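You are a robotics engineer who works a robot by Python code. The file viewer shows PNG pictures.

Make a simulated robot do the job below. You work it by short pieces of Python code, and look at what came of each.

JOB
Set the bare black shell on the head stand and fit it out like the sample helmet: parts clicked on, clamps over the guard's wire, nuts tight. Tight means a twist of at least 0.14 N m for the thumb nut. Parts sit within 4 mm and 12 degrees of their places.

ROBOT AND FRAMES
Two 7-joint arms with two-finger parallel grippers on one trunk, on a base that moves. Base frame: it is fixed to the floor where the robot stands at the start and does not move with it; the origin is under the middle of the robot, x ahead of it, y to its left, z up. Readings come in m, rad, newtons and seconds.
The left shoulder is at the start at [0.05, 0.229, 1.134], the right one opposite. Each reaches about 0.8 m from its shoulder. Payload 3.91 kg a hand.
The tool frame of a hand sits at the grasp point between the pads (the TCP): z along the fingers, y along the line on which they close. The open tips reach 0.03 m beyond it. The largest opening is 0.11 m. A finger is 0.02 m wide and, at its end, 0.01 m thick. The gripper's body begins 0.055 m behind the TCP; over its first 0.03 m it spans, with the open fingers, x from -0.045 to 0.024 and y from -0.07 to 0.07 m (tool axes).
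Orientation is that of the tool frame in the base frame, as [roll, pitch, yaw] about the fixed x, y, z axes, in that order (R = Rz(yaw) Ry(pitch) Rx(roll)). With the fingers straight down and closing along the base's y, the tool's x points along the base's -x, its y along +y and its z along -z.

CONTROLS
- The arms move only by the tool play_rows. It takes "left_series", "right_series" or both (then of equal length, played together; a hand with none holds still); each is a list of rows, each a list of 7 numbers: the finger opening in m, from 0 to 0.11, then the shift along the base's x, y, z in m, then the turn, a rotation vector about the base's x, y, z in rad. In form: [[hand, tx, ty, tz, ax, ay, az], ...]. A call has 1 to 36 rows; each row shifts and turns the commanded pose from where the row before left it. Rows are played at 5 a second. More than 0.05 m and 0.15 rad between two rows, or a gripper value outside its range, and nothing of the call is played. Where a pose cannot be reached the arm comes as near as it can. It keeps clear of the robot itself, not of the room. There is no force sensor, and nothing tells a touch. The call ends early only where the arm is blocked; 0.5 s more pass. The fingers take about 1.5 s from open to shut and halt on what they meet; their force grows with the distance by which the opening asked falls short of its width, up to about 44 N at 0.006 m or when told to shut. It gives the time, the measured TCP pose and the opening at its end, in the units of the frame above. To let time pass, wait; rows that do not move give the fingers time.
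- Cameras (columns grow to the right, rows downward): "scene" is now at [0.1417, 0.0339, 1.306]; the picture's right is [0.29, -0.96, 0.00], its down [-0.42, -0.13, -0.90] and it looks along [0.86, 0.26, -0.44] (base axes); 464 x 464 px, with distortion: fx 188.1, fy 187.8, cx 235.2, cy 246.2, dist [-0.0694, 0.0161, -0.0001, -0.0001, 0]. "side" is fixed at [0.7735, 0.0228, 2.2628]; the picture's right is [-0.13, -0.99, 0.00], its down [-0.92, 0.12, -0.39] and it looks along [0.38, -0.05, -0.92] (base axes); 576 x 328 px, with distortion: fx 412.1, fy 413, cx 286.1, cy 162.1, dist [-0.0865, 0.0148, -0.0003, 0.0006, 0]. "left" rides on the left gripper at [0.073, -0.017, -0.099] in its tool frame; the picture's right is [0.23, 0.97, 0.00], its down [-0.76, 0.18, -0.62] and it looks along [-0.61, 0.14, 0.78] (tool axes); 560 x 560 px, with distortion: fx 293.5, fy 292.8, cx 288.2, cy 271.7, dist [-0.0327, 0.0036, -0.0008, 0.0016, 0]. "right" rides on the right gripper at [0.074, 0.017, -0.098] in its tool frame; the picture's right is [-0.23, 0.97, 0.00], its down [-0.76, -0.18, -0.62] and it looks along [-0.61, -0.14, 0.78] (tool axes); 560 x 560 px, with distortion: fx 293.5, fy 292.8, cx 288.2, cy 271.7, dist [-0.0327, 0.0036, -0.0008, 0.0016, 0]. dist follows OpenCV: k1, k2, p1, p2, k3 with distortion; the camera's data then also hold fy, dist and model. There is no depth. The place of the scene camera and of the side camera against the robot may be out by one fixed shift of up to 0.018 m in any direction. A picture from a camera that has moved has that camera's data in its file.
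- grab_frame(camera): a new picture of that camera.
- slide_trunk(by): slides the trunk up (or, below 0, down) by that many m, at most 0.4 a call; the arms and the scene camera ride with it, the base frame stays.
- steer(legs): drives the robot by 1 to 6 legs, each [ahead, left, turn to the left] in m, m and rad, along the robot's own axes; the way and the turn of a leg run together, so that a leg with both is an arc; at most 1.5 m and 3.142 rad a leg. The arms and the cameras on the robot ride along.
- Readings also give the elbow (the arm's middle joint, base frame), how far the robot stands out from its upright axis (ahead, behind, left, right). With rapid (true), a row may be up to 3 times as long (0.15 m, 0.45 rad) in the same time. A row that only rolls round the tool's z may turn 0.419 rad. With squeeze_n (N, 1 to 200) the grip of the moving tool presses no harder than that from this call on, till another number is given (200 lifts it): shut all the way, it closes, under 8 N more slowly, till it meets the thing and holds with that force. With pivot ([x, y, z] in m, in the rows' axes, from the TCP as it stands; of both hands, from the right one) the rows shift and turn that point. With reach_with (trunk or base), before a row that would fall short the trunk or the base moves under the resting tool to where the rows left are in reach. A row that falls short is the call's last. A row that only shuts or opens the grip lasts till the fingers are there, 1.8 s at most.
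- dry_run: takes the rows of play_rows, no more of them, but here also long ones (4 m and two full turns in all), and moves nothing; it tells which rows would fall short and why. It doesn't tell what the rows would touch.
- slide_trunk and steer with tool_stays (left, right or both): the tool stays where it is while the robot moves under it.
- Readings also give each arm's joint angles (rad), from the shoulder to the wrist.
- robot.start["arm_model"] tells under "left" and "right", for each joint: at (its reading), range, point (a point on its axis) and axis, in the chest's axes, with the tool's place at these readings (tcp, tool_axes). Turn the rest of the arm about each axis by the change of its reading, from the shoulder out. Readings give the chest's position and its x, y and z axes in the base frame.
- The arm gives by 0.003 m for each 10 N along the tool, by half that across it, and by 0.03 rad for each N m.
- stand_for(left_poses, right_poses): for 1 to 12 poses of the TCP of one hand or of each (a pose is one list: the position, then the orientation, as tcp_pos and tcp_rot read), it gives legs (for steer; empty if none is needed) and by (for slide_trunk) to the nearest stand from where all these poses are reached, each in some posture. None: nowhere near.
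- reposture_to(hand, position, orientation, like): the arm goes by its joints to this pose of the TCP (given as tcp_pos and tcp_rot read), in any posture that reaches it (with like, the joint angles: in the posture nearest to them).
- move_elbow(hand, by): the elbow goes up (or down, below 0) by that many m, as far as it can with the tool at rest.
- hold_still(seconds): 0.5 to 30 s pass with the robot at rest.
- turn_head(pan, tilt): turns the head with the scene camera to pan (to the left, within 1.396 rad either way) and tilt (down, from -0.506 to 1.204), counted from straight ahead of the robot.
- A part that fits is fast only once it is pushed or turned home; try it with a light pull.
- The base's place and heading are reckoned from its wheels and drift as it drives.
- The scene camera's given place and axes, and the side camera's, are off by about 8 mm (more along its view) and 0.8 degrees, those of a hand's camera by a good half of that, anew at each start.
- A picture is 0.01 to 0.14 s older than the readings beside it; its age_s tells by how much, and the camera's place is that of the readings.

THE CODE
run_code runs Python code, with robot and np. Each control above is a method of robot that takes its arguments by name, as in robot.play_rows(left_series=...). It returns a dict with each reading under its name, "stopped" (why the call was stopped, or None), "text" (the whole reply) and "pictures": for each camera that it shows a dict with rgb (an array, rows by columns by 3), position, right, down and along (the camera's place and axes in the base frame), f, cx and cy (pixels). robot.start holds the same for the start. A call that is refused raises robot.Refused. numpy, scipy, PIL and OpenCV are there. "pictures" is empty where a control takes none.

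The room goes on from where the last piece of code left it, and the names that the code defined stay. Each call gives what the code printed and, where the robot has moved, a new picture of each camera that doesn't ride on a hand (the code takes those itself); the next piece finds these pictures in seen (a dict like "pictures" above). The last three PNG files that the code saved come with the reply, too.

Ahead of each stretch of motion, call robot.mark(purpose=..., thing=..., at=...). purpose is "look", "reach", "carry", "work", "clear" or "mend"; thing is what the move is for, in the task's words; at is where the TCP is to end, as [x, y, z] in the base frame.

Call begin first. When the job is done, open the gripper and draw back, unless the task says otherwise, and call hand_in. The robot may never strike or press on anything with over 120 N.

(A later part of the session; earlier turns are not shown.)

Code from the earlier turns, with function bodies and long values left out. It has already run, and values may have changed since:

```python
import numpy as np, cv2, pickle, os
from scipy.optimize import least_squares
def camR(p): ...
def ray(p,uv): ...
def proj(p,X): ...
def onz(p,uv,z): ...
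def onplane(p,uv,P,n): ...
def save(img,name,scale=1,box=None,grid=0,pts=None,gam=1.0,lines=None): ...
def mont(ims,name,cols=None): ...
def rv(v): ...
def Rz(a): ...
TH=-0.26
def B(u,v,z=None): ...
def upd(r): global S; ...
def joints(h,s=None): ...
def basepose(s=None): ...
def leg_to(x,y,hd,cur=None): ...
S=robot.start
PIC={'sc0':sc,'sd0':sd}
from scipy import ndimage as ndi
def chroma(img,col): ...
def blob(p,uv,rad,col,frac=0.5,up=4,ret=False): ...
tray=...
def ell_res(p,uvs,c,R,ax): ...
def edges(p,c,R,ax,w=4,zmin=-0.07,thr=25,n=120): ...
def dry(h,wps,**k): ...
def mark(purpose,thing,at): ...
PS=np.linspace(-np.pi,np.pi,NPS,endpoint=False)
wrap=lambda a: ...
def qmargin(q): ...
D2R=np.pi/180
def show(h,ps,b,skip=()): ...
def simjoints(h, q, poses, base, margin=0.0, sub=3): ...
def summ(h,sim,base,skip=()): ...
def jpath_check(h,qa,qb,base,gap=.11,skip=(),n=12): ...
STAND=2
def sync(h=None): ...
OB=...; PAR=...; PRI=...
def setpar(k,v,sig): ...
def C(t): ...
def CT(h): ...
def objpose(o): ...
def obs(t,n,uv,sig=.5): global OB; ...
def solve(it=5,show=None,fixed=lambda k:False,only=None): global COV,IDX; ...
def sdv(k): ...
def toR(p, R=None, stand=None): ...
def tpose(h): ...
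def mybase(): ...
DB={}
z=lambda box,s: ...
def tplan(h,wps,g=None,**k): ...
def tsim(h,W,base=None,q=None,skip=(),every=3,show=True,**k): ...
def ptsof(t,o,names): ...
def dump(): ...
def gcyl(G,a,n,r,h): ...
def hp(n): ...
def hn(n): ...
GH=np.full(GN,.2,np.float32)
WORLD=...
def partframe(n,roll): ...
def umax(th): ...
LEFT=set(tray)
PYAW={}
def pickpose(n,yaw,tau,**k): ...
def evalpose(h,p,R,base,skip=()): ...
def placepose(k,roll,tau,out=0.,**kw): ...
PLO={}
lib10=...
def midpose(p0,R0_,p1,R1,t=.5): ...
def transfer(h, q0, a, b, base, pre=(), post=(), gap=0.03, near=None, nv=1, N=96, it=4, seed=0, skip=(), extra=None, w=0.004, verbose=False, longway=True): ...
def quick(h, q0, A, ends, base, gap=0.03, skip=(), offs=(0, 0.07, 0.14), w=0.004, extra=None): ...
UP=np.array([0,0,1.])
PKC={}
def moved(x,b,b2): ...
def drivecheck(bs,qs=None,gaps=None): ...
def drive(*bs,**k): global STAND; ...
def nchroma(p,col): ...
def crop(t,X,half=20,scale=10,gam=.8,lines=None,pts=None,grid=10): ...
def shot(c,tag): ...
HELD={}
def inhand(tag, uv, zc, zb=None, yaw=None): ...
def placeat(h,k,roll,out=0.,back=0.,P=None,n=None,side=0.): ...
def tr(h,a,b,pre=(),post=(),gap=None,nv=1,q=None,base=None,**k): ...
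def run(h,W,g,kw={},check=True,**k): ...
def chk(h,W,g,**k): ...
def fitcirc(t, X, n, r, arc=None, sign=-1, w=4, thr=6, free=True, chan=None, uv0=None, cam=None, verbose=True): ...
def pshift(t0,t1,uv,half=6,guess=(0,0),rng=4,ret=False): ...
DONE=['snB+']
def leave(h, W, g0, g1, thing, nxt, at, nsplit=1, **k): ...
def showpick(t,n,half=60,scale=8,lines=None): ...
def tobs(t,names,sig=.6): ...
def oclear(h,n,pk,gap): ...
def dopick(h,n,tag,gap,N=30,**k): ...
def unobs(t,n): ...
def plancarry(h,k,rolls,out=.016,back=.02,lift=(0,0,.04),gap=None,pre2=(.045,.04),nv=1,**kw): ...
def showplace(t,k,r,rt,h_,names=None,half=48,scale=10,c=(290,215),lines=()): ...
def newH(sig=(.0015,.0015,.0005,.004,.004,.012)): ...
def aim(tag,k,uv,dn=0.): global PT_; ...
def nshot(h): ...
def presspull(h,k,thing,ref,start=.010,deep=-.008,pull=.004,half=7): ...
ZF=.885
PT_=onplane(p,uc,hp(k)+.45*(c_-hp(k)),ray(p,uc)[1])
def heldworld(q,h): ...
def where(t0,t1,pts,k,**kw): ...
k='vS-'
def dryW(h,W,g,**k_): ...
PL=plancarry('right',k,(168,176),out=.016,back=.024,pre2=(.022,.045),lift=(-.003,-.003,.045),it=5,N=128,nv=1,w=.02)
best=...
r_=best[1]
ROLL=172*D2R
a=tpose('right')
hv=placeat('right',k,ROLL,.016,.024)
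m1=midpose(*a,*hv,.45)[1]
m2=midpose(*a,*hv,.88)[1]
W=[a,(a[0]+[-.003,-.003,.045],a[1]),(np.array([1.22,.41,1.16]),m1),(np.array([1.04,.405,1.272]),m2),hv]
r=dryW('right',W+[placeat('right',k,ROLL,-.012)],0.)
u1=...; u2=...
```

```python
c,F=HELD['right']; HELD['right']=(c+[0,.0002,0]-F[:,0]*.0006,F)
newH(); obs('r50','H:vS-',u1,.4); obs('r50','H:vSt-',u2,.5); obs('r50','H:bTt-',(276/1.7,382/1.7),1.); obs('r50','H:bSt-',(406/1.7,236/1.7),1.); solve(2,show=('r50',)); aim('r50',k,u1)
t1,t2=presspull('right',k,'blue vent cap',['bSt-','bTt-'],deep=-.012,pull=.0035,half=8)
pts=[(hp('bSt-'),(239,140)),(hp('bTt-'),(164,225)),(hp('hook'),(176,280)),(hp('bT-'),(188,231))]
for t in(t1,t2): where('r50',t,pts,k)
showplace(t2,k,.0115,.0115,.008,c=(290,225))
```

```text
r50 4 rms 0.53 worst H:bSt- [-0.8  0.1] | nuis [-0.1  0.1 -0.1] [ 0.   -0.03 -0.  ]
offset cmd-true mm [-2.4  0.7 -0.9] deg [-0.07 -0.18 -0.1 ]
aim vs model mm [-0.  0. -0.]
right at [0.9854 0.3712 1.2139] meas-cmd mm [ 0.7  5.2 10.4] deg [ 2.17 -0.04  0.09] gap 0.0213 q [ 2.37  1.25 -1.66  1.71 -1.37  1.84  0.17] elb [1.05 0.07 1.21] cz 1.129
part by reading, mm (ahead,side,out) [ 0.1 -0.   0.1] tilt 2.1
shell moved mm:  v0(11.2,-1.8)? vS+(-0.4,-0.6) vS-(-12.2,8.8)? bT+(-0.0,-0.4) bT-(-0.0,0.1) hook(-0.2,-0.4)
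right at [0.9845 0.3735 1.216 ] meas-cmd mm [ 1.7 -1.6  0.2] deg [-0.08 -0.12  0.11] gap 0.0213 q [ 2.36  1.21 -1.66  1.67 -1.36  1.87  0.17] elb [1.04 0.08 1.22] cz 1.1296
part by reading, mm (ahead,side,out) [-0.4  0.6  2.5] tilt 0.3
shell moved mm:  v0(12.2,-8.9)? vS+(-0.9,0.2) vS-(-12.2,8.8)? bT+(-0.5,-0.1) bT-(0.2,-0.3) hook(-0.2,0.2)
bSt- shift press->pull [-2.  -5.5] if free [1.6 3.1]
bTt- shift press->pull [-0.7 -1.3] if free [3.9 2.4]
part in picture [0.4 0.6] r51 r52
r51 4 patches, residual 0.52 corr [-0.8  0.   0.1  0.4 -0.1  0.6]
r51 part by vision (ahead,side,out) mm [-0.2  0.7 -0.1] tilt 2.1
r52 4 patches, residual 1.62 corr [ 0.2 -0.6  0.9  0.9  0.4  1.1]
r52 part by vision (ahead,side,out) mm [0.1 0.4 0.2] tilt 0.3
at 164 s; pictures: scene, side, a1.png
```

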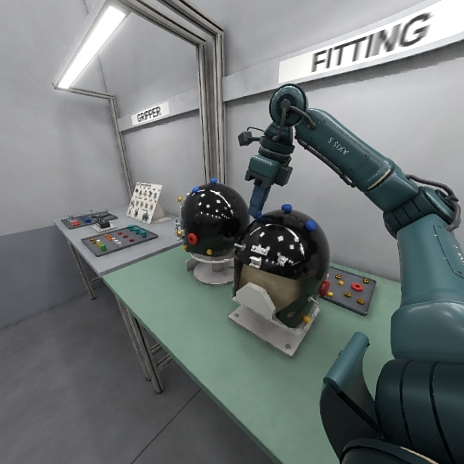

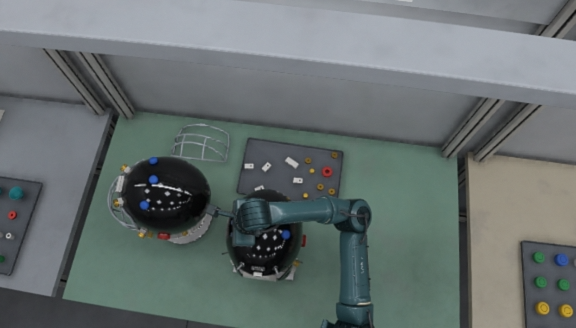

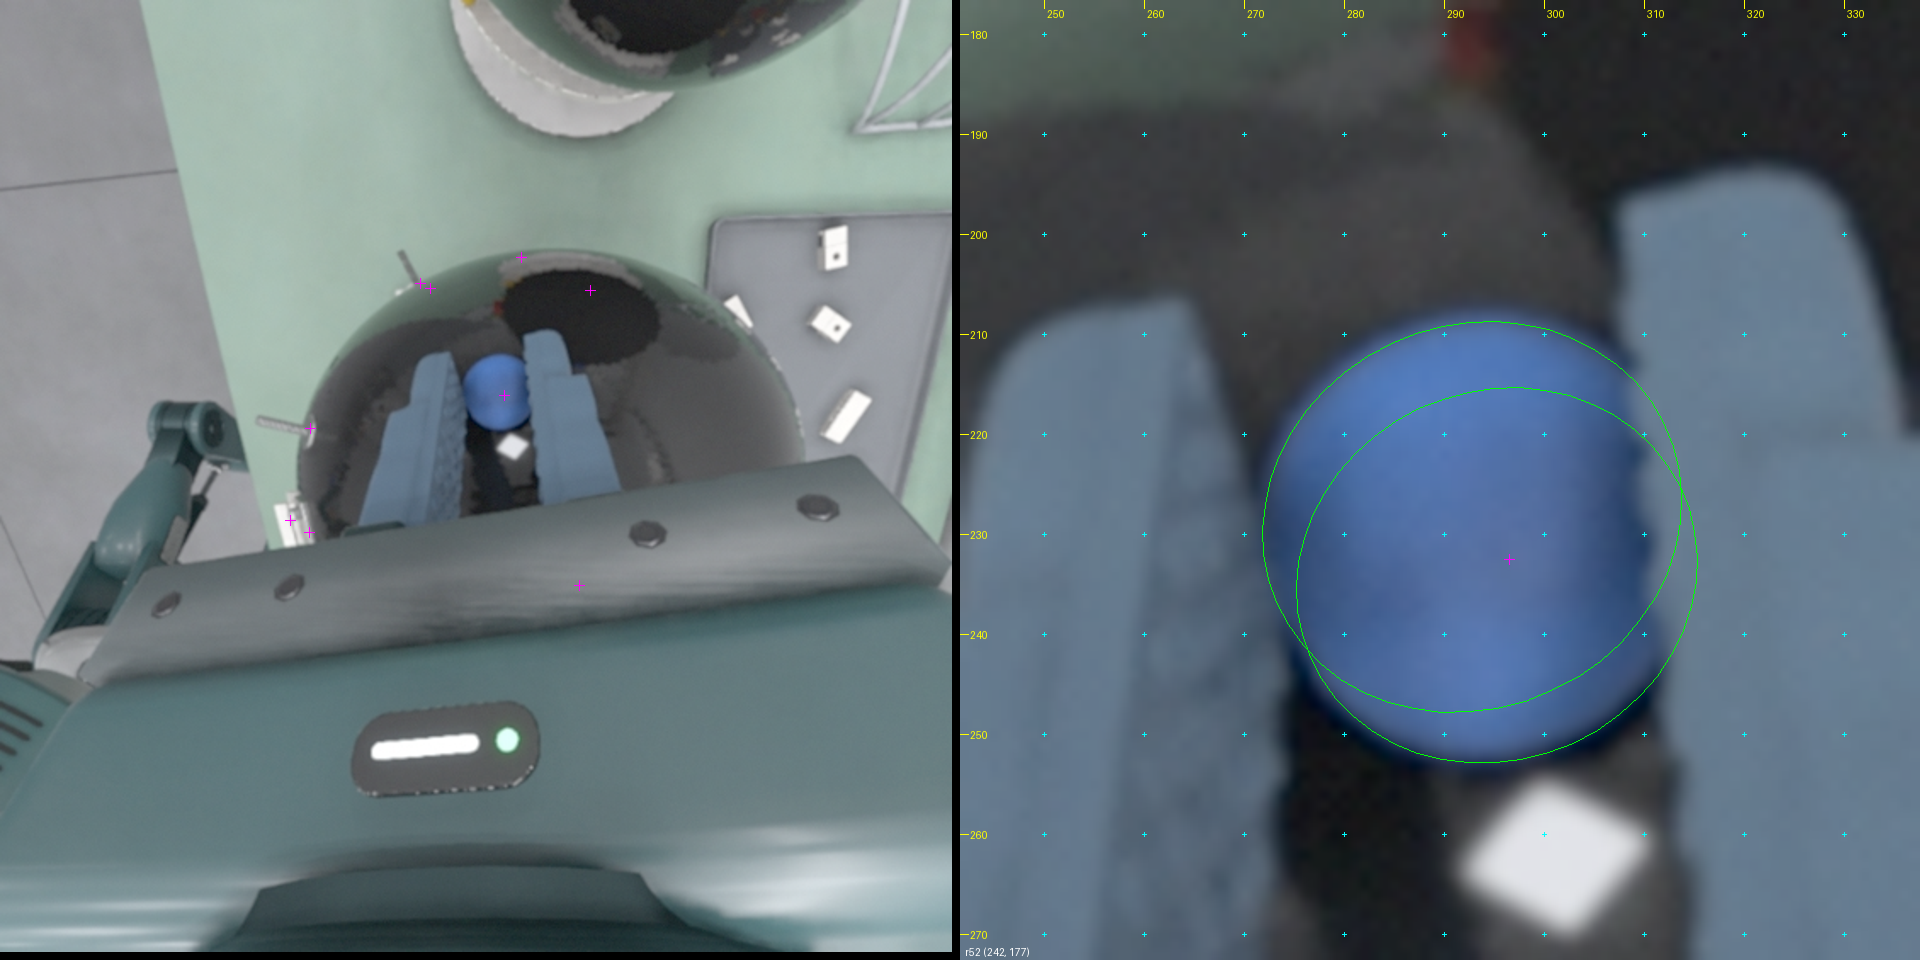

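```python
ELL=np.array([.1298,.1125,.1265])
def relpose(t0,t1,pts,half=8,zmin=-.05):
    # pose of t1's camera relative to the shell, from patches and the outline (outline bias taken from t0)
    c,R=objpose('H'); p0,p1=C(t0),C(t1); U=[];X=[]
    for x,uv in pts:
        x=onplane(p0,uv,x,ray(p0,uv)[1]); u0=proj(p0,x); g=proj(p1,x)-u0; d,m=pshift(t0,t1,u0,half,g,rng=7,ret=True)
        if m>.8: U.append(u0+d);X.append(x)
    def ed(p):
        E=edges(p,c,R,ELL,w=6,zmin=zmin,thr=18,n=240); return np.array([e for e in E if e[1]<325-e[0]*.13])
    E0,E1=ed(p0),ed(p1); r0=ell_res(p0,[ray(p0,e) for e in E0],c,R,ELL); a0=np.arctan2(*(E0-proj(p0,c)).T); o0=np.argsort(a0); b=np.interp(np.arctan2(*(E1-proj(p1,c)).T),a0[o0],ndi.median_filter(r0[o0],9))
    D1=[camR(p1).T@ray(p1,e)[1] for e in E1]
    def cam(y): Rc=camR(p1); q=dict(p1); R2=Rc@rv(y[3:]*.002); q.update(position=p1['position']+Rc@y[:3]*.001,right=R2[:,0],down=R2[:,1],along=R2[:,2]); return q
    def f(y):
        q=cam(y); Rq=camR(q); return np.r_[((np.atleast_2d(proj(q,X))-U)/.4).ravel() if X else [],(ell_res(q,[(q['position'],Rq@d) for d in D1],c,R,ELL)-b)/.0006,y/2.5]
    o=least_squares(f,np.zeros(6),loss='cauchy',f_scale=1.5); cc,F=heldworld(cam(o.x),PIC[t1]['cam'])
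    print(t1,len(X),len(E1),'corr',o.x.round(1),'part (ahead,side,out) mm',((cc-PT_)@partframe(hn(k),ROLL)*1e3).round(1),'med',np.median(np.abs(o.fun)).round(2))
for t in(t1,t2): relpose('r50',t,pts)
```

```text
r51 4 118 corr [-0.6 -0.1 -1.2 -0.3  0.7  0.2] part (ahead,side,out) mm [-0.7  0.2  1. ] med 0.27
r52 4 121 corr [ 0.5 -0.3 -0.   0.8  0.4  1.4] part (ahead,side,out) mm [-0.5  0.1  0.9] med 0.2
at 164 s; pictures: none, as the robot has not moved
```

```python
DONE.append('vS-'); gcyl(GH,hp('vS-'),hn('vS-'),.0115,.011); PLO.clear(); PKC.clear(); dump()
bP=mybase(); a=tpose('right'); ret=hn('vS-')*.015-a[1][:,2]*.02; q=joints('right'); YB=PYAW['BU']+np.pi/2
for tau,yaw in[(12,YB),(20,YB),(-12,YB+np.pi),(-20,YB+np.pi)]:
    pk=pickpose('BU',yaw,tau*D2R,h0=.002); s,W,q1,d=transfer('right',q,a,(pk[0]+UP*.025,pk[1]),bP,pre=[(a[0]+ret,a[1])],gap=.05,N=96,it=4); print(tau,round(np.degrees(yaw)),'o %.1f'%(oclear('right','BU',pk,.055)*1e3),'%.2f'%s,d)
    if s<.5: continue
    out=[]
    for th in(20,40,60,80):
        for su in(.42,.5,.58,.66):
            for sv in(-.05,.1,.25):
                o=Rz(th*D2R)@[.05,-.229,0]; b2=np.array([su-o[0],sv-o[1],th*D2R,1.135])
                if b2[0]>umax(th*D2R)-.01: continue
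                A=moved((pk[0]+UP*.12,pk[1]),bP,b2); E=[placepose('bump',r,tau*D2R) for r in(0,np.pi)]
                r=quick('right',q1,[moved((pk[0]+UP*.025,pk[1]),bP,b2),A],[[(P+hn('bump')*.04,Q),(P,Q)] for P,Q in E],b2,.046,skip=('helmet','sample','wall','table'))
                for j in(0,1): out.append((r[j][0]-.3*np.linalg.norm(b2[:2]-bP[:2])-.1*abs(b2[2]-bP[2]),th,su,sv,j*180,b2.round(2),r[j][3]))
    for x in sorted(out,key=lambda x:-x[0])[:4]: print('     %.2f'%x[0],*x[1:])
```

```text
12 -28 o 17.1 0.26 m 0.26 arm 0.60 self 8.40 body 1.30 fing 0.70 err 1.49 rows 17 q [ 1.85  1.36 -1.99  0.82 -1.64  1.46  1.37]
20 -28 o 16.2 0.26 m 0.26 arm 1.10 self 8.47 body 1.08 fing 0.51 err 1.49 rows 17 q [ 1.89  1.38 -2.02  0.97 -1.79  1.46  1.5 ]
-12 152 o 17.1 0.26 m 0.26 arm 1.30 self 8.20 body 1.45 fing 0.29 err 1.44 rows 12 q [ 1.84  1.36 -1.96  0.82 -1.65  1.47 -1.77]
-20 152 o 16.2 0.26 m 0.26 arm 1.27 self 8.20 body 1.19 fing 0.31 err 1.45 rows 12 q [ 1.87  1.39 -2.01  0.97 -1.8   1.46 -1.64]
at 164 s; pictures: none, as the robot has not moved
```

```python
lib10=lib10.replace("T={'m':m.min(1)/.3,","d0=np.linalg.norm(P-WP[:,:1],axis=-1); m0=qmargin(np.broadcast_to(q0,(len(P),7))).min(-1)[:,None]; lo_=np.clip(.4*m0,.02,.3); need=lo_+(.3-lo_)*np.clip((np.maximum.accumulate(d0,1)-.06)/.1,0,1)\n    T={'m':(m/need).min(1),").replace("s=np.minimum(np.min(list(T.values()),0),1.)","T['el']=(Q[...,3].min(1)-.25)/.4\n    s=np.minimum(np.min(list(T.values()),0),1.)")
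open('lib10.py','w').write(lib10); exec(lib10)
for tau,yaw in[(15,YB),(-15,YB+np.pi)]:
    pk=pickpose('BU',yaw,tau*D2R,h0=.002); s,W,q1,d=transfer('right',q,a,(pk[0]+UP*.025,pk[1]),bP,pre=[(a[0]+ret,a[1])],gap=.05,N=96,it=4); print(tau,round(np.degrees(yaw)),'o %.1f'%(oclear('right','BU',pk,.055)*1e3),'%.2f'%s,d)
    out=[]
    for th in(20,40,60,80):
        for su in(.42,.5,.58,.66):
            for sv in(-.05,.1,.25):
                o=Rz(th*D2R)@[.05,-.229,0]; b2=np.array([su-o[0],sv-o[1],th*D2R,1.135])
                if b2[0]>umax(th*D2R)-.01: continue
                A=moved((pk[0]+UP*.12,pk[1]),bP,b2); E=[placepose('bump',r,tau*D2R) for r in(0,np.pi)]
                r=quick('right',q1,[moved((pk[0]+UP*.025,pk[1]),bP,b2),A],[[(P+hn('bump')*.04,Q),(P,Q)] for P,Q in E],b2,.046,skip=('helmet','sample','wall','table'))
                for j in(0,1): out.append((r[j][0]-.3*np.linalg.norm(b2[:2]-bP[:2])-.1*abs(b2[2]-bP[2]),th,su,sv,j*180,b2.round(2),r[j][3]))
    for x in sorted(out,key=lambda x:-x[0])[:5]: print('     %.2f'%x[0],*x[1:])
```

```text
15 -28 o 16.7 1.00 m 1.00 arm 1.68 self 8.47 body 1.88 fing 1.46 err 1.48 el 1.58 rows 17 q [ 1.88  1.37 -2.02  0.88 -1.69  1.46  1.42]
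     0.57 60 0.42 -0.05 0 [0.2  0.02 1.05 1.14] m 0.75 arm 17.71 self 7.08 body 17.37 fing 18.72 err 1.46 el 1.41 rows 13 q [ 2.09  0.79 -2.06  1.58 -2.42  1.67  1.7 ]
     0.54 40 0.42 -0.05 0 [0.23 0.09 0.7  1.14] m 0.76 arm 15.10 self 5.59 body 15.54 fing 16.01 err 1.45 el 1.41 rows 16 q [ 2.06  0.45 -1.98  1.58 -2.34  1.61  1.77]
     0.52 20 0.42 0.1 0 [0.29 0.3  0.35 1.14] m 0.80 arm 18.15 self 6.25 body 18.14 fing 18.95 err 1.36 el 1.41 rows 17 q [ 2.15  0.61 -1.92  2.06 -2.37  1.58  1.79]
     0.49 40 0.42 0.1 0 [0.23 0.24 0.7  1.14] m 0.72 arm 17.22 self 7.66 body 17.68 fing 17.94 err 1.40 el 1.41 rows 14 q [ 2.17  0.95 -1.99  2.06 -2.45  1.67  1.69]
     0.46 20 0.42 -0.05 0 [0.29 0.15 0.35 1.14] m 0.71 arm 18.09 self 3.97 body 17.86 fing 18.65 err 1.37 el 1.41 rows 20 q [ 2.09  0.12 -1.91  1.58 -2.26  1.55  1.82]
-15 152 o 16.7 1.00 m 1.32 arm 1.77 self 8.47 body 1.64 fing 1.16 err 1.49 el 1.58 rows 13 q [ 1.88  1.37 -2.01  0.88 -1.69  1.46 -1.72]
     0.57 60 0.42 -0.05 180 [0.2  0.02 1.05 1.14] m 0.75 arm 17.71 self 7.08 body 18.69 fing 18.72 err 1.46 el 1.41 rows 13 q [ 2.09  0.79 -2.05  1.58 -2.43  1.67 -1.44]
     0.56 40 0.42 -0.05 0 [0.23 0.09 0.7  1.14] m 0.79 arm 15.10 self 5.58 body 15.07 fing 15.93 err 1.49 el 1.41 rows 18 q [ 2.05  0.44 -1.79  1.25 -1.86  1.6   1.41]
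     0.56 60 0.42 -0.05 0 [0.2  0.02 1.05 1.14] m 0.78 arm 17.71 self 7.03 body 18.22 fing 18.45 err 1.49 el 1.41 rows 21 q [ 2.05  0.77 -1.8   1.25 -1.99  1.69  1.38]
     0.54 40 0.42 -0.05 180 [0.23 0.09 0.7  1.14] m 0.76 arm 15.10 self 5.60 body 15.54 fing 16.01 err 1.45 el 1.41 rows 16 q [ 2.06  0.45 -1.98  1.58 -2.34  1.61 -1.38]
     0.52 20 0.42 0.1 180 [0.29 0.3  0.35 1.14] m 0.80 arm 18.15 self 6.26 body 18.14 fing 18.95 err 1.36 el 1.41 rows 17 q [ 2.15  0.61 -1.92  2.06 -2.37  1.58 -1.35]
at 164 s; pictures: none, as the robot has not moved
```

```python
TAU=17*D2R; YAW=YB; pk=pickpose('BU',YAW,TAU,h0=.002)
W,q1,s=tr('right',a,(pk[0]+UP*.025,pk[1]),pre=[(a[0]+ret,a[1])],gap=.05,it=5,N=128); sim=chk('right',W,.05); print([w[0].round(3) for w in W])
def boxL(t,c,G,L,Wd,H,cam=None,x0=None):
    p=cam or C(t); x0=-L/2 if x0 is None else x0; q=np.array([[x0,-Wd/2],[x0+L,-Wd/2],[x0+L,Wd/2],[x0,Wd/2],[x0,-Wd/2]]); return [proj(p,c+np.c_[q,np.full(5,zz)]@G.T) for zz in(0,H)]
if s>.8:
    leave('right',W,.03,.056,'blue vent cap','white bumper',pk[0]); t=nshot('right'); print(t); shot('side','sd15')
    showpick(t,'BU',70,7,lines=boxL(t,np.r_[PAR['p','BU'][:2],ZF],Rz(PYAW['BU']),.046,.0195,.010))
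```

```text
1.00 m 1.06 arm 1.45 self 8.47 body 1.65 fing 1.26 err 1.49 el 1.67 rows 17 q [ 1.87  1.38 -2.    0.92 -1.74  1.46  1.45]
right 21 rows margin 0.09 (j6) err 0.000 0.00 clear 0.035 self 0.138 hand 0.002 helmet row 0 q [ 1.87  1.38 -2.    0.92 -1.74  1.46  1.45]
[array([0.969, 0.392, 1.216]), array([0.966, 0.394, 1.247]), array([1.226, 0.442, 1.164]), array([1.302, 0.285, 0.944])]
right at [1.3136 0.2551 0.9446] meas-cmd mm [ 1.9 -0.7  1. ] deg [ 0.01 -0.16 -0.04] gap 0.0552 q [ 1.84  1.35 -2.    0.87 -1.72  1.44  1.43] elb [1.05 0.07 1.15] cz 1.1323
r53
at 169 s; pictures: scene, side, a1.png
```

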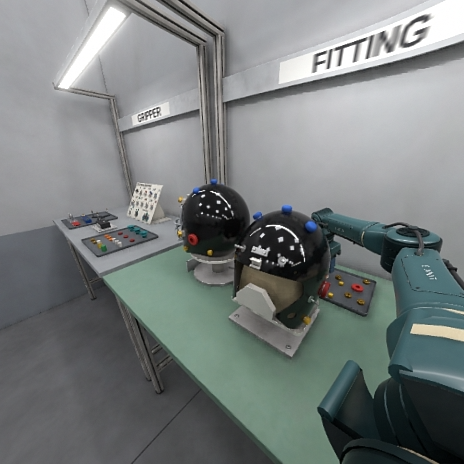

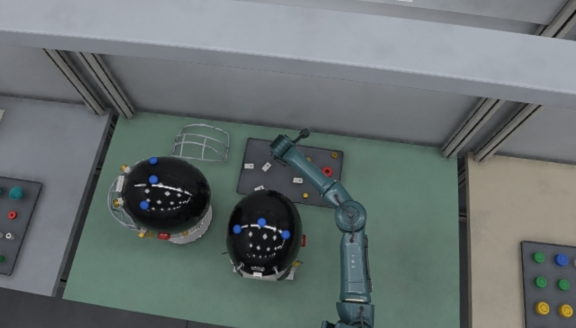

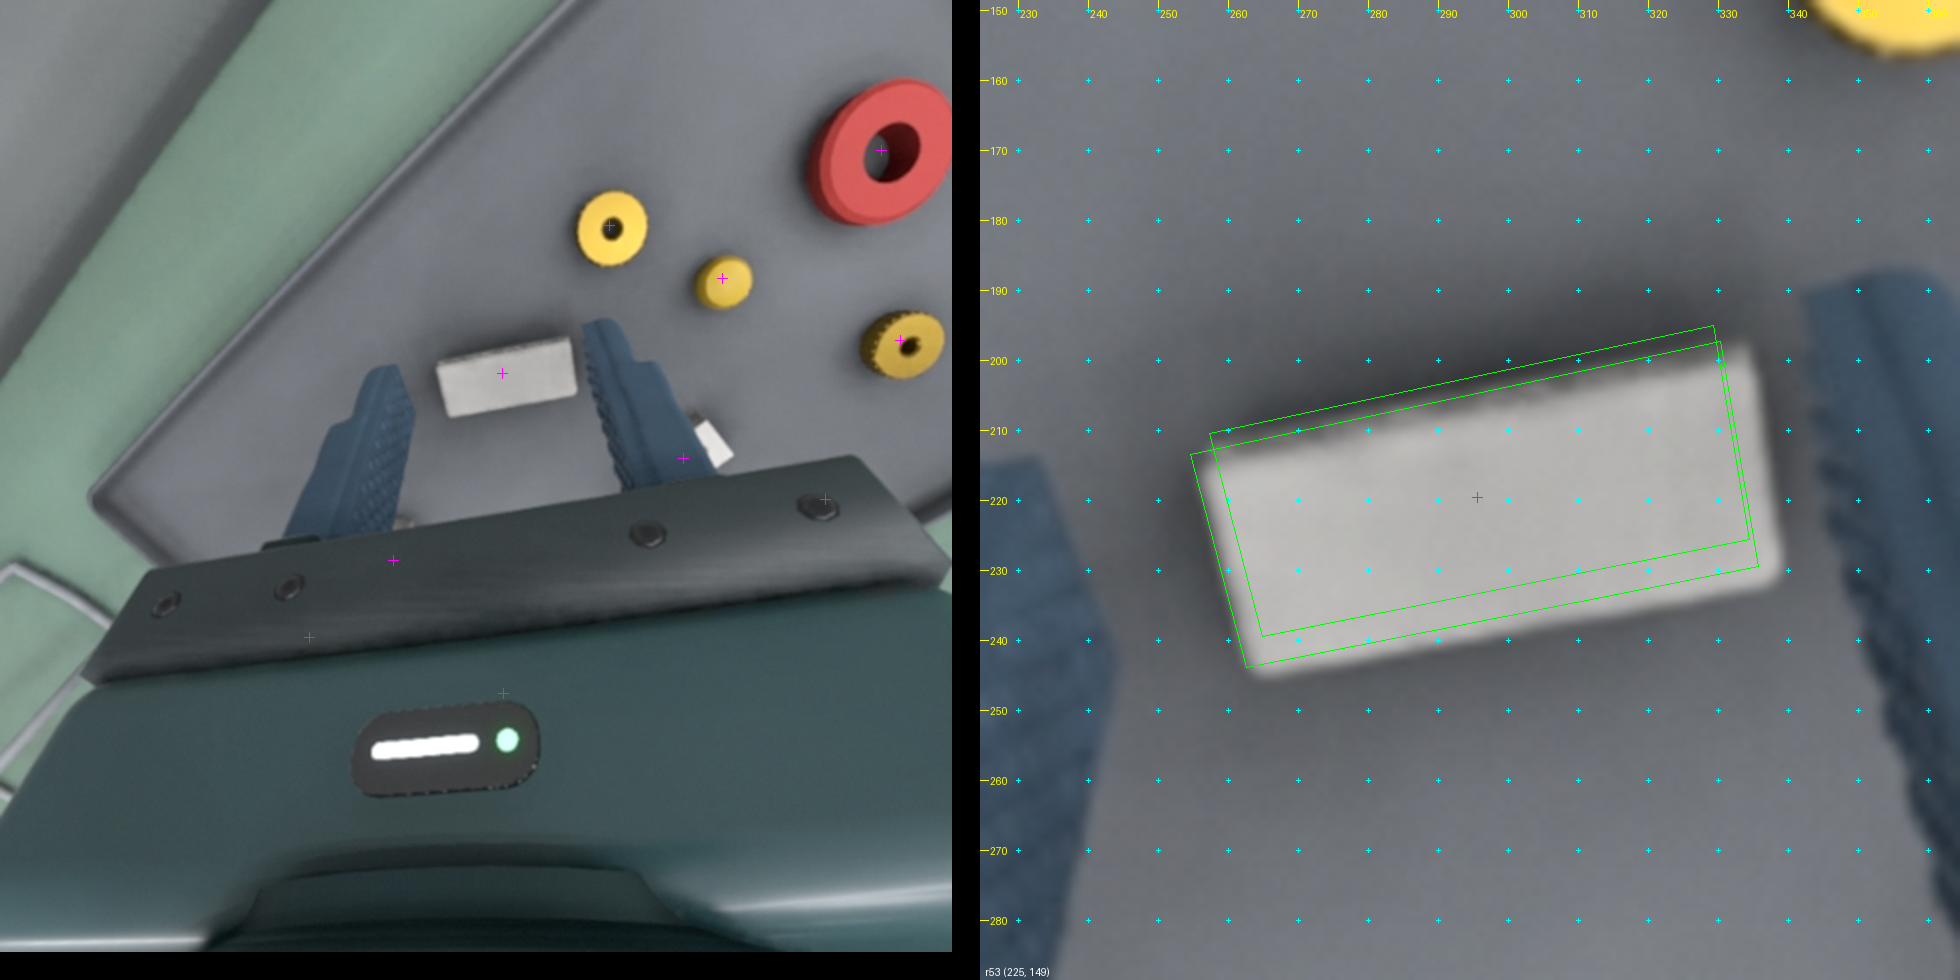

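```python
tobs('r53',['N2','Y3','N3'],.6); p=C('r53')
Xc=np.array([onz(p,uv,ZF+.010) for uv in[(256.2,215),(334.3,199.3),(339.2,232),(263.5,245.7)]]); d=Xc[1]+Xc[2]-Xc[0]-Xc[3]
print((Xc.mean(0)-PAR['p','BU'])*1e3,np.degrees(np.arctan2(d[1],d[0])),np.linalg.norm(d)/2,np.linalg.norm(Xc[0]+Xc[1]-Xc[2]-Xc[3])/2)
PAR['p','BU']=Xc.mean(0)-[0,0,.005]; PYAW['BU']=np.arctan2(d[1],d[0]); YAW=PYAW['BU']+np.pi/2
ok=dopick('right','BU','r53',.056,N=44,h0=.002); t=nshot('right'); print(t); tobs(t,['N2','Y3'],.6)
showpick(t,'BU',70,7,lines=boxL(t,np.r_[PAR['p','BU'][:2],ZF],Rz(PYAW['BU']),.046,.0195,.010))
```

```text
N2 [1.1 1.6] Y3 [0.4 2. ] N3 [1.1 2.3] r53 3 rms 0.12 worst Y3 [ 0.1 -0.1] | nuis [-0.1 -0.4 -0. ] [ 0.02 -0.   -0.02]
[-1.0469 -0.5773  5.2085] -119.12541969708232 0.04736943264507601 0.019783193700732605
offset cmd-true mm [-2.8  0.7 -0.8] deg [0.05 0.16 0.04]
right at [1.3105 0.2547 0.9194] meas-cmd mm [ 2.9 -1.5  1.6] deg [-0.16 -0.25  0.15] gap 0.0552 q [ 1.78  1.35 -2.    0.89 -1.69  1.39  1.47] elb [1.06 0.07 1.14] cz 1.1323
gap 0.0466
r54
N2 [-0.2 -0.5] Y3 [0.  0.1] r54 2 rms 0.15 worst N2 [0.  0.1] | nuis [0.1 0.  0.1] [-0.    0.   -0.01]
at 171 s; pictures: scene, side, a1.png
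```

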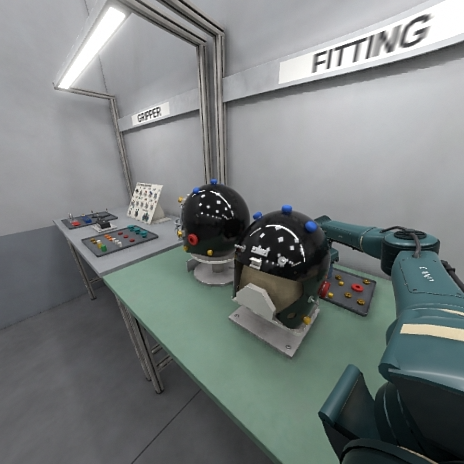

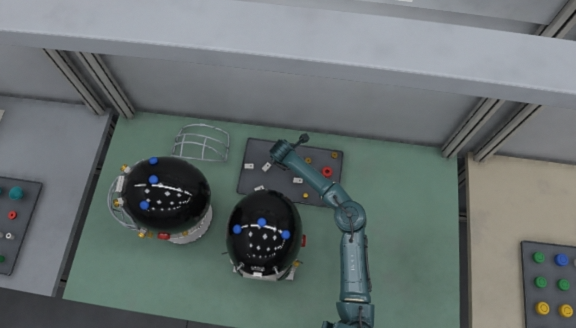

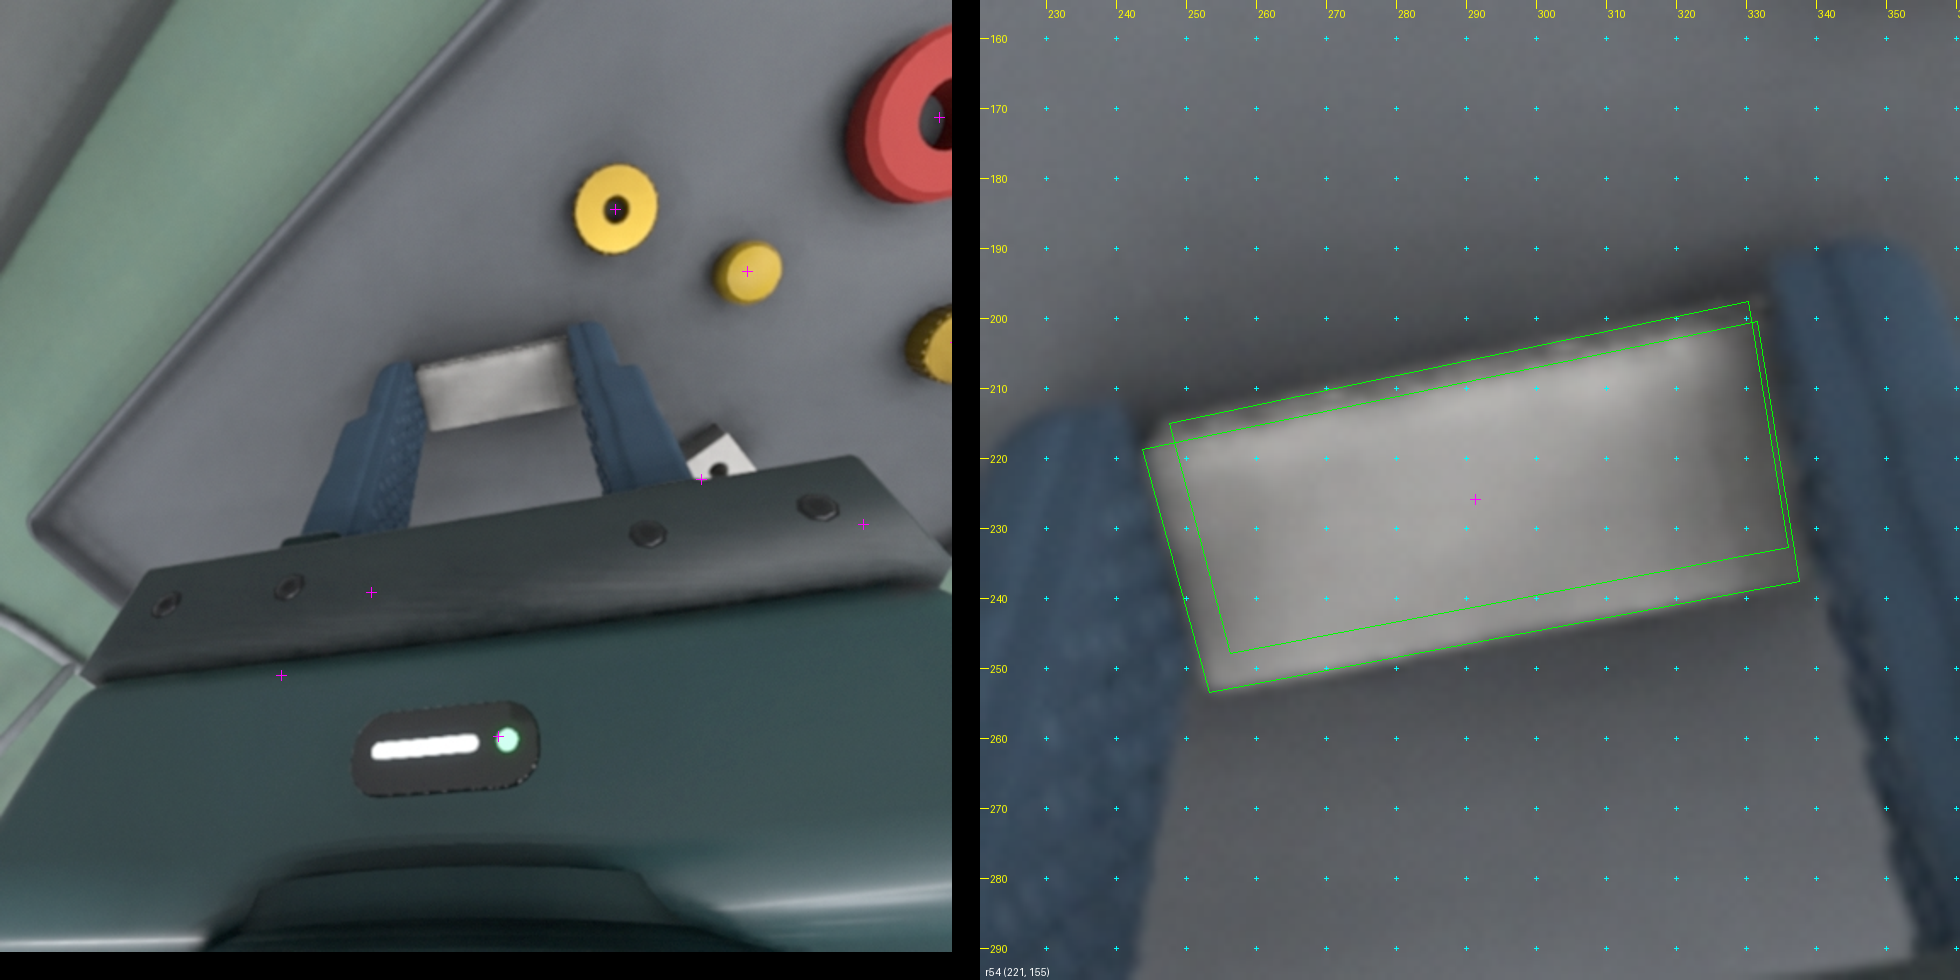

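```python
inhand('r54',proj(C('r54'),np.r_[PAR['p','BU'][:2],ZF+.01])+[.8,0],ZF+.010); k='bump'; ROLL=0.
bP=mybase(); a=tpose('right'); up=(a[0]+[-.03,-.03,.09],a[1]); q1=chk('right',[a,(a[0]+UP*.04,a[1]),up],.047)[-1][0]
hv=placeat('right',k,0.,.028,.0); print(hv[0],hv[1][:,2])
for b2 in([.30,.20,20,1.135],[.27,.12,30,1.135],[.33,.25,5,1.135],[.25,.2,20,1.135]):
    b2=np.array(b2,float); b2[2]*=D2R; print(b2.round(2)); drivecheck([b2],{'right':q1,'left':joints('left')}); A=moved(up,bP,b2)
    W,qe,s=tr('right',A,hv,post=[placeat('right',k,0.,.07,0.)],gap=.047,q=q1,base=b2,near=[3])
    show('right',[hv],b2)
```

```text
part in tool mm [-5.8  0.4 34.1] axis [ 0.294  0.001 -0.956]
right 5 rows margin 0.27 (j6) err 0.000 0.00 clear 0.041 self 0.147 hand 0.016 table row 0 q [ 2.06  1.54 -1.88  1.21 -1.92  1.73  1.52]
[0.8303 0.3243 1.1729] [ 0.953   0.0174 -0.3025]
[0.3  0.2  0.35 1.14]
wheel-leg 0.445  edge 0.014 | right hand 0.079 helmet arm 0.067 end [ 0.85 -0.35  1.01] | left hand 0.155 sample arm 0.138 end [0.49 0.84 1.09]
1.00 m 1.00 arm 5.52 self 4.51 body 3.51 fing 1.20 err 1.50 el 2.67 rows 18 q [ 2.18  0.26 -1.91  1.84 -2.25  1.63  1.89]
r 0 ..............++++......+++######+++ | ..............++++......+++######+++ |  d0.40 [ 2.3  0.2 -2.1  1.8  1.  -1.5 -1.1] helmet 0.022
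[0.27 0.12 0.52 1.14]
wheel-leg 0.430  edge 0.014 | right hand 0.079 helmet arm 0.067 end [ 0.91 -0.33  1.01] | left hand 0.155 sample arm 0.138 end [0.35 0.78 1.09]
1.00 m 1.01 arm 5.52 self 4.43 body 4.26 fing 1.70 err 1.49 el 2.78 rows 17 q [ 2.15  0.24 -1.98  1.64 -2.24  1.63  1.86]
r 0 .............+++++++..+++++#####++.. | .............+++++......+++#####++.. |  d0.45 [ 2.2  0.2 -2.   1.6  0.9 -1.6 -1.2] helmet 0.022
[0.33 0.25 0.09 1.14]
wheel-leg 0.437  edge 0.014 | right hand 0.079 helmet arm 0.067 end [ 0.72 -0.43  1.01] | left hand 0.155 sample arm 0.138 end [0.68 0.82 1.09]
1.00 m 1.03 arm 5.52 self 3.86 body 5.01 fing 2.23 err 1.49 el 2.84 rows 19 q [ 2.2   0.11 -1.84  1.86 -2.25  1.53  1.89]
r 0 ...............+++++++++++#########+ | ...............++......+++#########+ |  d0.40 [ 2.2  0.1 -1.9  1.9  0.9 -1.5 -1.2] helmet 0.022
[0.25 0.2  0.35 1.14]
wheel-leg 0.448  edge 0.014 | right hand 0.079 helmet arm 0.067 end [ 0.8  -0.35  1.01] | left hand 0.155 sample arm 0.138 end [0.44 0.84 1.09]
1.00 m 1.04 arm 5.52 self 4.87 body 5.02 fing 2.12 err 1.49 el 2.82 rows 17 q [ 2.08  0.3  -1.88  1.71 -2.36  1.56  1.76]
r 0 .............++#+++++++++#######++.. | .............++++......++#######++.. |  d0.43 [ 2.2  0.2 -2.   1.7  0.9 -1.4 -1.3] helmet 0.022
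at 171 s; pictures: none, as the robot has not moved
```

```python
def natq(h,p,R,b,qref=None,top=3,wsw=.25):
    r=evalpose(h,p,R,b)
    if r is None: return []
    sc,q,E,d=r; f=np.minimum(sc,.6)-wsw*np.abs(PS-.5)[None]-(0 if qref is None else .04*np.abs(q-qref).sum(-1)); out=[]
    for br in(0,1):
        j=f[br].argmax(); out.append((round(float(f[br,j]),2),round(float(sc[br,j]),2),round(np.degrees(PS[j])),q[br,j]))
    return sorted(out,key=lambda x:-x[0])
pre=placeat('right',k,0.,.075,0.)
for b2 in([.25,.15,45],[.22,.2,35],[.25,.3,25],[.2,.1,50]):
    b2=np.array(b2+[1.135],float); b2[2]*=D2R; print(b2.round(2))
    for x in natq('right',*pre,b2,q1):
        J=jpath_check('right',q1,x[3],b2,.047); s2=simjoints('right',x[3],[hv,placeat('right',k,0.,-.012)],b2)
        print('   ',x[:3],x[3].round(2),'path hand %.3f arm %.3f'%(min(j[0] for j in J),min(j[2] for j in J)),summ('right',s2,b2))
```

```text
[0.25 0.15 0.79 1.14]
    (-0.27, 0.28, 127) [ 2.48  0.57 -2.22  2.01 -2.09  1.72  1.97] path hand -0.003 arm 0.094 margin 0.23 (j3) err 0.000 0.00 clear 0.138 self 0.093
    (-0.56, 0.1, 7) [ 0.94 -0.12 -0.24  2.01 -0.92 -1.87 -2.9 ] path hand -0.046 arm 0.064 margin 0.16 (j7) err 0.000 0.00 clear 0.084 self 0.026
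[0.22 0.2  0.61 1.14]
    (-0.16, 0.35, 120) [ 2.33  0.59 -2.07  1.95 -2.23  1.65  1.83] path hand 0.025 arm 0.136 margin 0.40 (j3) err 0.000 0.00 clear 0.138 self 0.094
    (-0.49, 0.13, 15) [ 0.98 -0.03 -0.32  1.95 -0.67 -1.87 -2.79] path hand -0.029 arm 0.100 margin 0.27 (j6) err 0.000 0.00 clear 0.095 self 0.036
[0.25 0.3  0.44 1.14]
    (-0.14, 0.34, 112) [ 2.28  0.71 -1.91  2.15 -2.29  1.67  1.76] path hand 0.029 arm 0.138 margin 0.39 (j5) err 0.000 0.00 clear 0.138 self 0.105
    (-0.48, 0.34, 112) [ 2.28  0.71 -1.91  2.15  0.85 -1.67 -1.38] path hand 0.011 arm 0.138 margin 0.43 (j6) err 0.000 0.00 clear 0.138 self 0.105
[0.2  0.1  0.87 1.14]
    (-0.21, 0.3, 120) [ 2.34  0.64 -2.18  1.82 -2.23  1.71  1.83] path hand 0.004 arm 0.112 margin 0.30 (j3) err 0.000 0.00 clear 0.138 self 0.101
    (-0.44, 0.21, 7) [ 0.99 -0.02 -0.16  1.82 -0.85 -1.77 -2.79] path hand -0.034 arm 0.102 margin 0.27 (j7) err 0.000 0.00 clear 0.114 self 0.040
at 171 s; pictures: none, as the robot has not moved
```

```python
bW=np.array([.26,.19,27*D2R,1.135]); drivecheck([bW],{'right':q1,'left':joints('left')})
mark('carry','white bumper',toR(up[0])); run('right',[a,(a[0]+UP*.04,a[1]),up],0.)
mark('carry','white bumper',toR(moved(up,bP,bW)[0])); drive(bW); shot('scene','sc24'); t=nshot('right')
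q=C('sc24'); names=[n for n in list(LEFT)+['screwFR','screwFL','mB0','mBL','mR','mYB']]
save(q,'a1.png',5,(0,150,260,370),gam=.7,grid=20,pts=[proj(q,PAR['p',m]) for m in names])
```

```text
wheel-leg 0.459  edge 0.014 | right hand 0.079 helmet arm 0.067 end [ 0.88 -0.29  1.01] | left hand 0.155 sample arm 0.138 end [0.37 0.85 1.09]
right at [1.2771 0.227  1.0111] meas-cmd mm [ 0.6 -0.3  3.3] deg [-0.05 -0.31  0.19] gap 0.0466 q [ 2.04  1.52 -1.86  1.18 -1.92  1.73  1.51] elb [1.05 0.02 1.14] cz 1.1323
legs [[-0.037  0.301 -0.933]] base [0.2475 0.1924 0.5003 1.1323] stand 6 t 175.2
at 175 s; pictures: scene, side, a1.png
```

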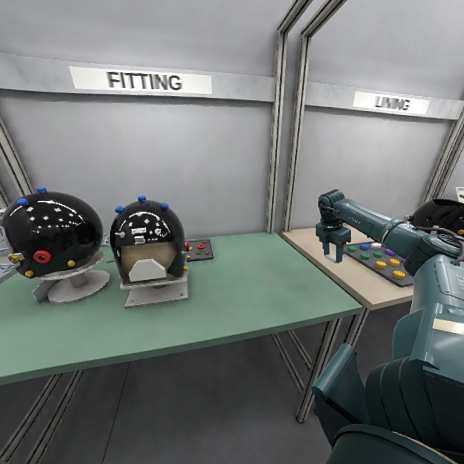

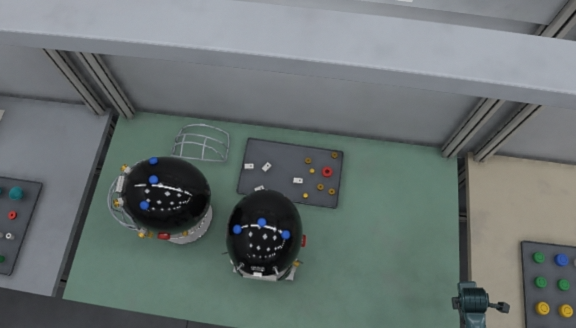

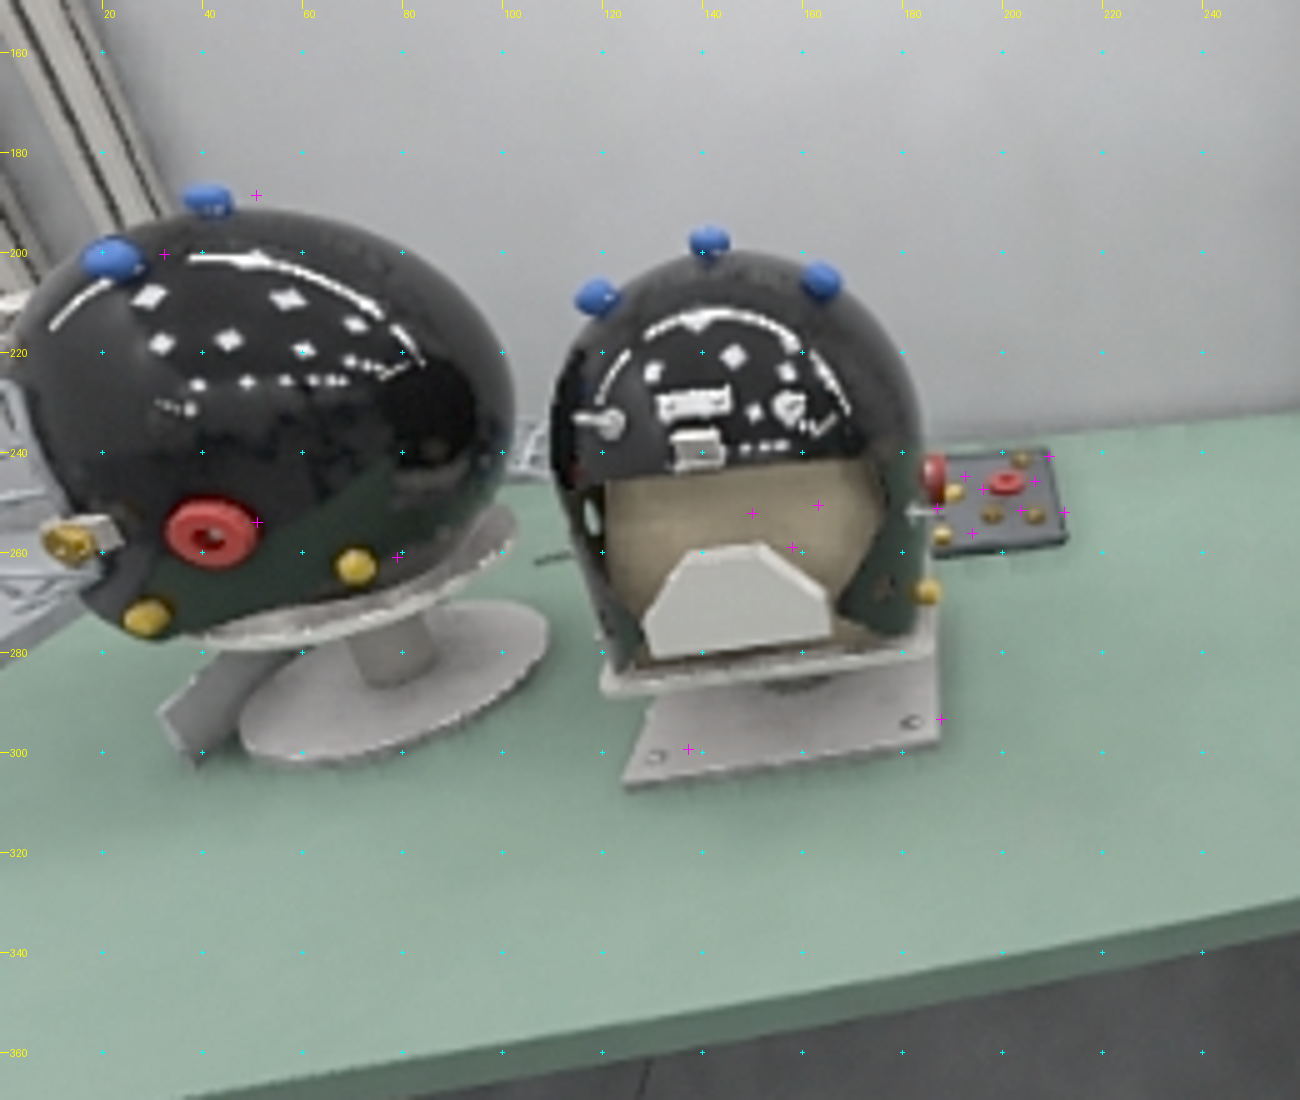

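```python
lib24=r'''
KTH=1.033
def drive(*bs,**k):
    global STAND
    b0=basepose(); c=mybase()[:3]; legs=[]
    for b in bs:
        l=leg_to(*b[:3],cur=c); legs.append([l[0],l[1],l[2]/KTH]); c=np.array(b[:3])
    m0=mybase(); r=upd(robot.steer(legs=legs,**k)); b1_=basepose(); sync()
    dth=wrap(b1_[2]-b0[2]) if abs(sum(l[2] for l in legs))<2.8 else (b1_[2]-b0[2]-sum(l[2] for l in legs)+np.pi)%(2*np.pi)-np.pi+sum(l[2] for l in legs)
    dxy=Rz(m0[2]-b0[2]+dth*(KTH-1)/2)[:2,:2]@(b1_[:2]-b0[:2]); true=np.r_[m0[:2]+dxy,m0[2]+dth*KTH]
    STAND+=1; DB[STAND]=b1_[:2].copy(); d0=np.r_[B(*true[:2])-b1_[:2],wrap(true[2]+TH-b1_[2])]
    setpar(('dr',STAND),d0,[.010,.010,.015]); print('legs',np.round(legs,3),'base',mybase(),'stand',STAND,'t',S['clock']); return r
def visible(p,X):
    o=p['position']; c=(X-o)@camR(p)
    if c[2]<.05: return False
    uv=proj(p,X); n=p['rgb'].shape[0]
    if uv.min()<8 or uv.max()>n-8 or np.hypot(c[0],c[1])>1.7*c[2]: return False
    L=np.linalg.norm(X-o); Q=o+np.outer(np.linspace(.1,L-.035,60),(X-o)/L); return min(WORLD['helmet'](Q).min(),WORLD['sample'](Q).min())>.006
def autoregister(t,extra=(),skip=()):
    p=C(t); names=[n for n in list(LEFT)+['mB0','mBL','mR','mYB','mYF'] if n not in skip and tray[n][1]!='white' and visible(p,PAR['p',n])]; k=('dr',PIC[t]['stand']); d0=PAR[k].copy()
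    ch={c:ndi.gaussian_filter(np.clip(chroma(nchroma(p,c)['rgb'],c),0,80),1.2) for c in('red','blue','yellow')}; best=(-1,)
    for dth in np.arange(-.05,.051,.005):
        for dx in(-.015,0,.015):
            for dy in(-.015,0,.015):
                PAR[k]=d0+[dx,dy,dth]; q=C(t); U=np.atleast_2d(proj(q,[PAR['p',n] for n in names])); s=sum(ndi.map_coordinates(ch[tray[n][1]],[[u[1]],[u[0]]],order=1)[0] for n,u in zip(names,U))
                if s>best[0]: best=(s,PAR[k].copy())
    PAR[k]=best[1]
    for it in range(2):
        q=C(t)
        for n in names:
            X=PAR['p',n]; u=proj(q,X); rad=tray[n][2]*q['f']/np.linalg.norm(X-q['position']); unobs(t,n)
            if ndi.map_coordinates(ch[tray[n][1]],[[u[1]],[u[0]]],order=1)[0]<15: continue
            c,_,r=blob(nchroma(q,tray[n][1]),u,rad,tray[n][1],.45,ret=True)
            if np.linalg.norm(c-u)<(3 if it==0 else 1.2) and .55<r/rad<1.7: obs(t,n,c,.6)
        for n,uv in extra: obs(t,n,uv,.5)
        solve(2,show=(t,) if it else ())
    print([o[1] for o in OB if o[0]==t],'base',mybase().round(4),'vs predicted',((PAR[k]-d0)*1e3).round(1),'sd',(sdv(k)*1e3).round(1))
'''
open('lib24.py','w').write(lib24); exec(lib24)
PRI['dr',6]=(PRI['dr',6][0]+[0,0,-.03],PRI['dr',6][1]); f=z((0,150),5)
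autoregister('sc24',[('screwFR',f(911,722)),('screwFL',f(656,756))])
k='bump'; a=tpose('right'); hv=placeat('right',k,0.,.03,.018)
W,qe,s=tr('right',a,hv,post=[placeat('right',k,0.,.075,.02)],gap=.047,near=[3]); sim=chk('right',W,.047)
```

```text
sc24 7 rms 0.17 worst Y4 [ 0.2 -0.2] | nuis [ 0.  -0.2 -0.1] [ 0.06 -0.   -0.  ]
['Y4', 'R2', 'N4', 'N3', 'mB0', 'screwFR', 'screwFL'] base [0.2428 0.1896 0.4743 1.1323] vs predicted [ -5.3  -1.5 -26. ] sd [2.7 4.2 5.1]
1.00 m 1.02 arm 5.52 self 5.28 body 3.61 fing 1.19 err 1.49 el 2.51 rows 19 q [ 2.14  0.41 -1.98  1.82 -2.33  1.61  1.85]
right 21 rows margin 0.29 (j6) err 0.000 0.00 clear 0.138 self 0.075 hand 0.018 helmet row 20 q [ 2.13  0.41 -1.96  1.82 -2.34  1.62  1.84]
at 175 s; pictures: none, as the robot has not moved
```

```python
mark('carry','white bumper',toR(placeat('right',k,0.)[0])); run('right',W,0.); t=nshot('right'); print(t)
def heldbox(t,L,Wd,H,x0=None): h=PIC[t]['cam']; c,F=HELD[h]; return boxL(t,c,F,L,Wd,H,cam=CT(h),x0=x0)
mont([save(PIC[t],None,1.7,gam=.6,pts=ptsof(t,'H',['bT+','bT-','bTt+','bTt-','bump','hook','vS+','vS-','v0'])),crop(t,(290,210),60,8,.8,pts=ptsof(t,'H',['bump','hook']),lines=heldbox(t,.0195,.0465,.01))],'a1.png')
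```

```text
right at [0.8304 0.3312 1.1605] meas-cmd mm [-1.  -0.4  1.3] deg [-0.03 -0.03  0.15] gap 0.0466 q [ 2.12  0.41 -1.95  1.82 -2.34  1.63  1.84] elb [0.68 0.04 1.28] cz 1.1332
r56
at 180 s; pictures: scene, side, a1.png
```

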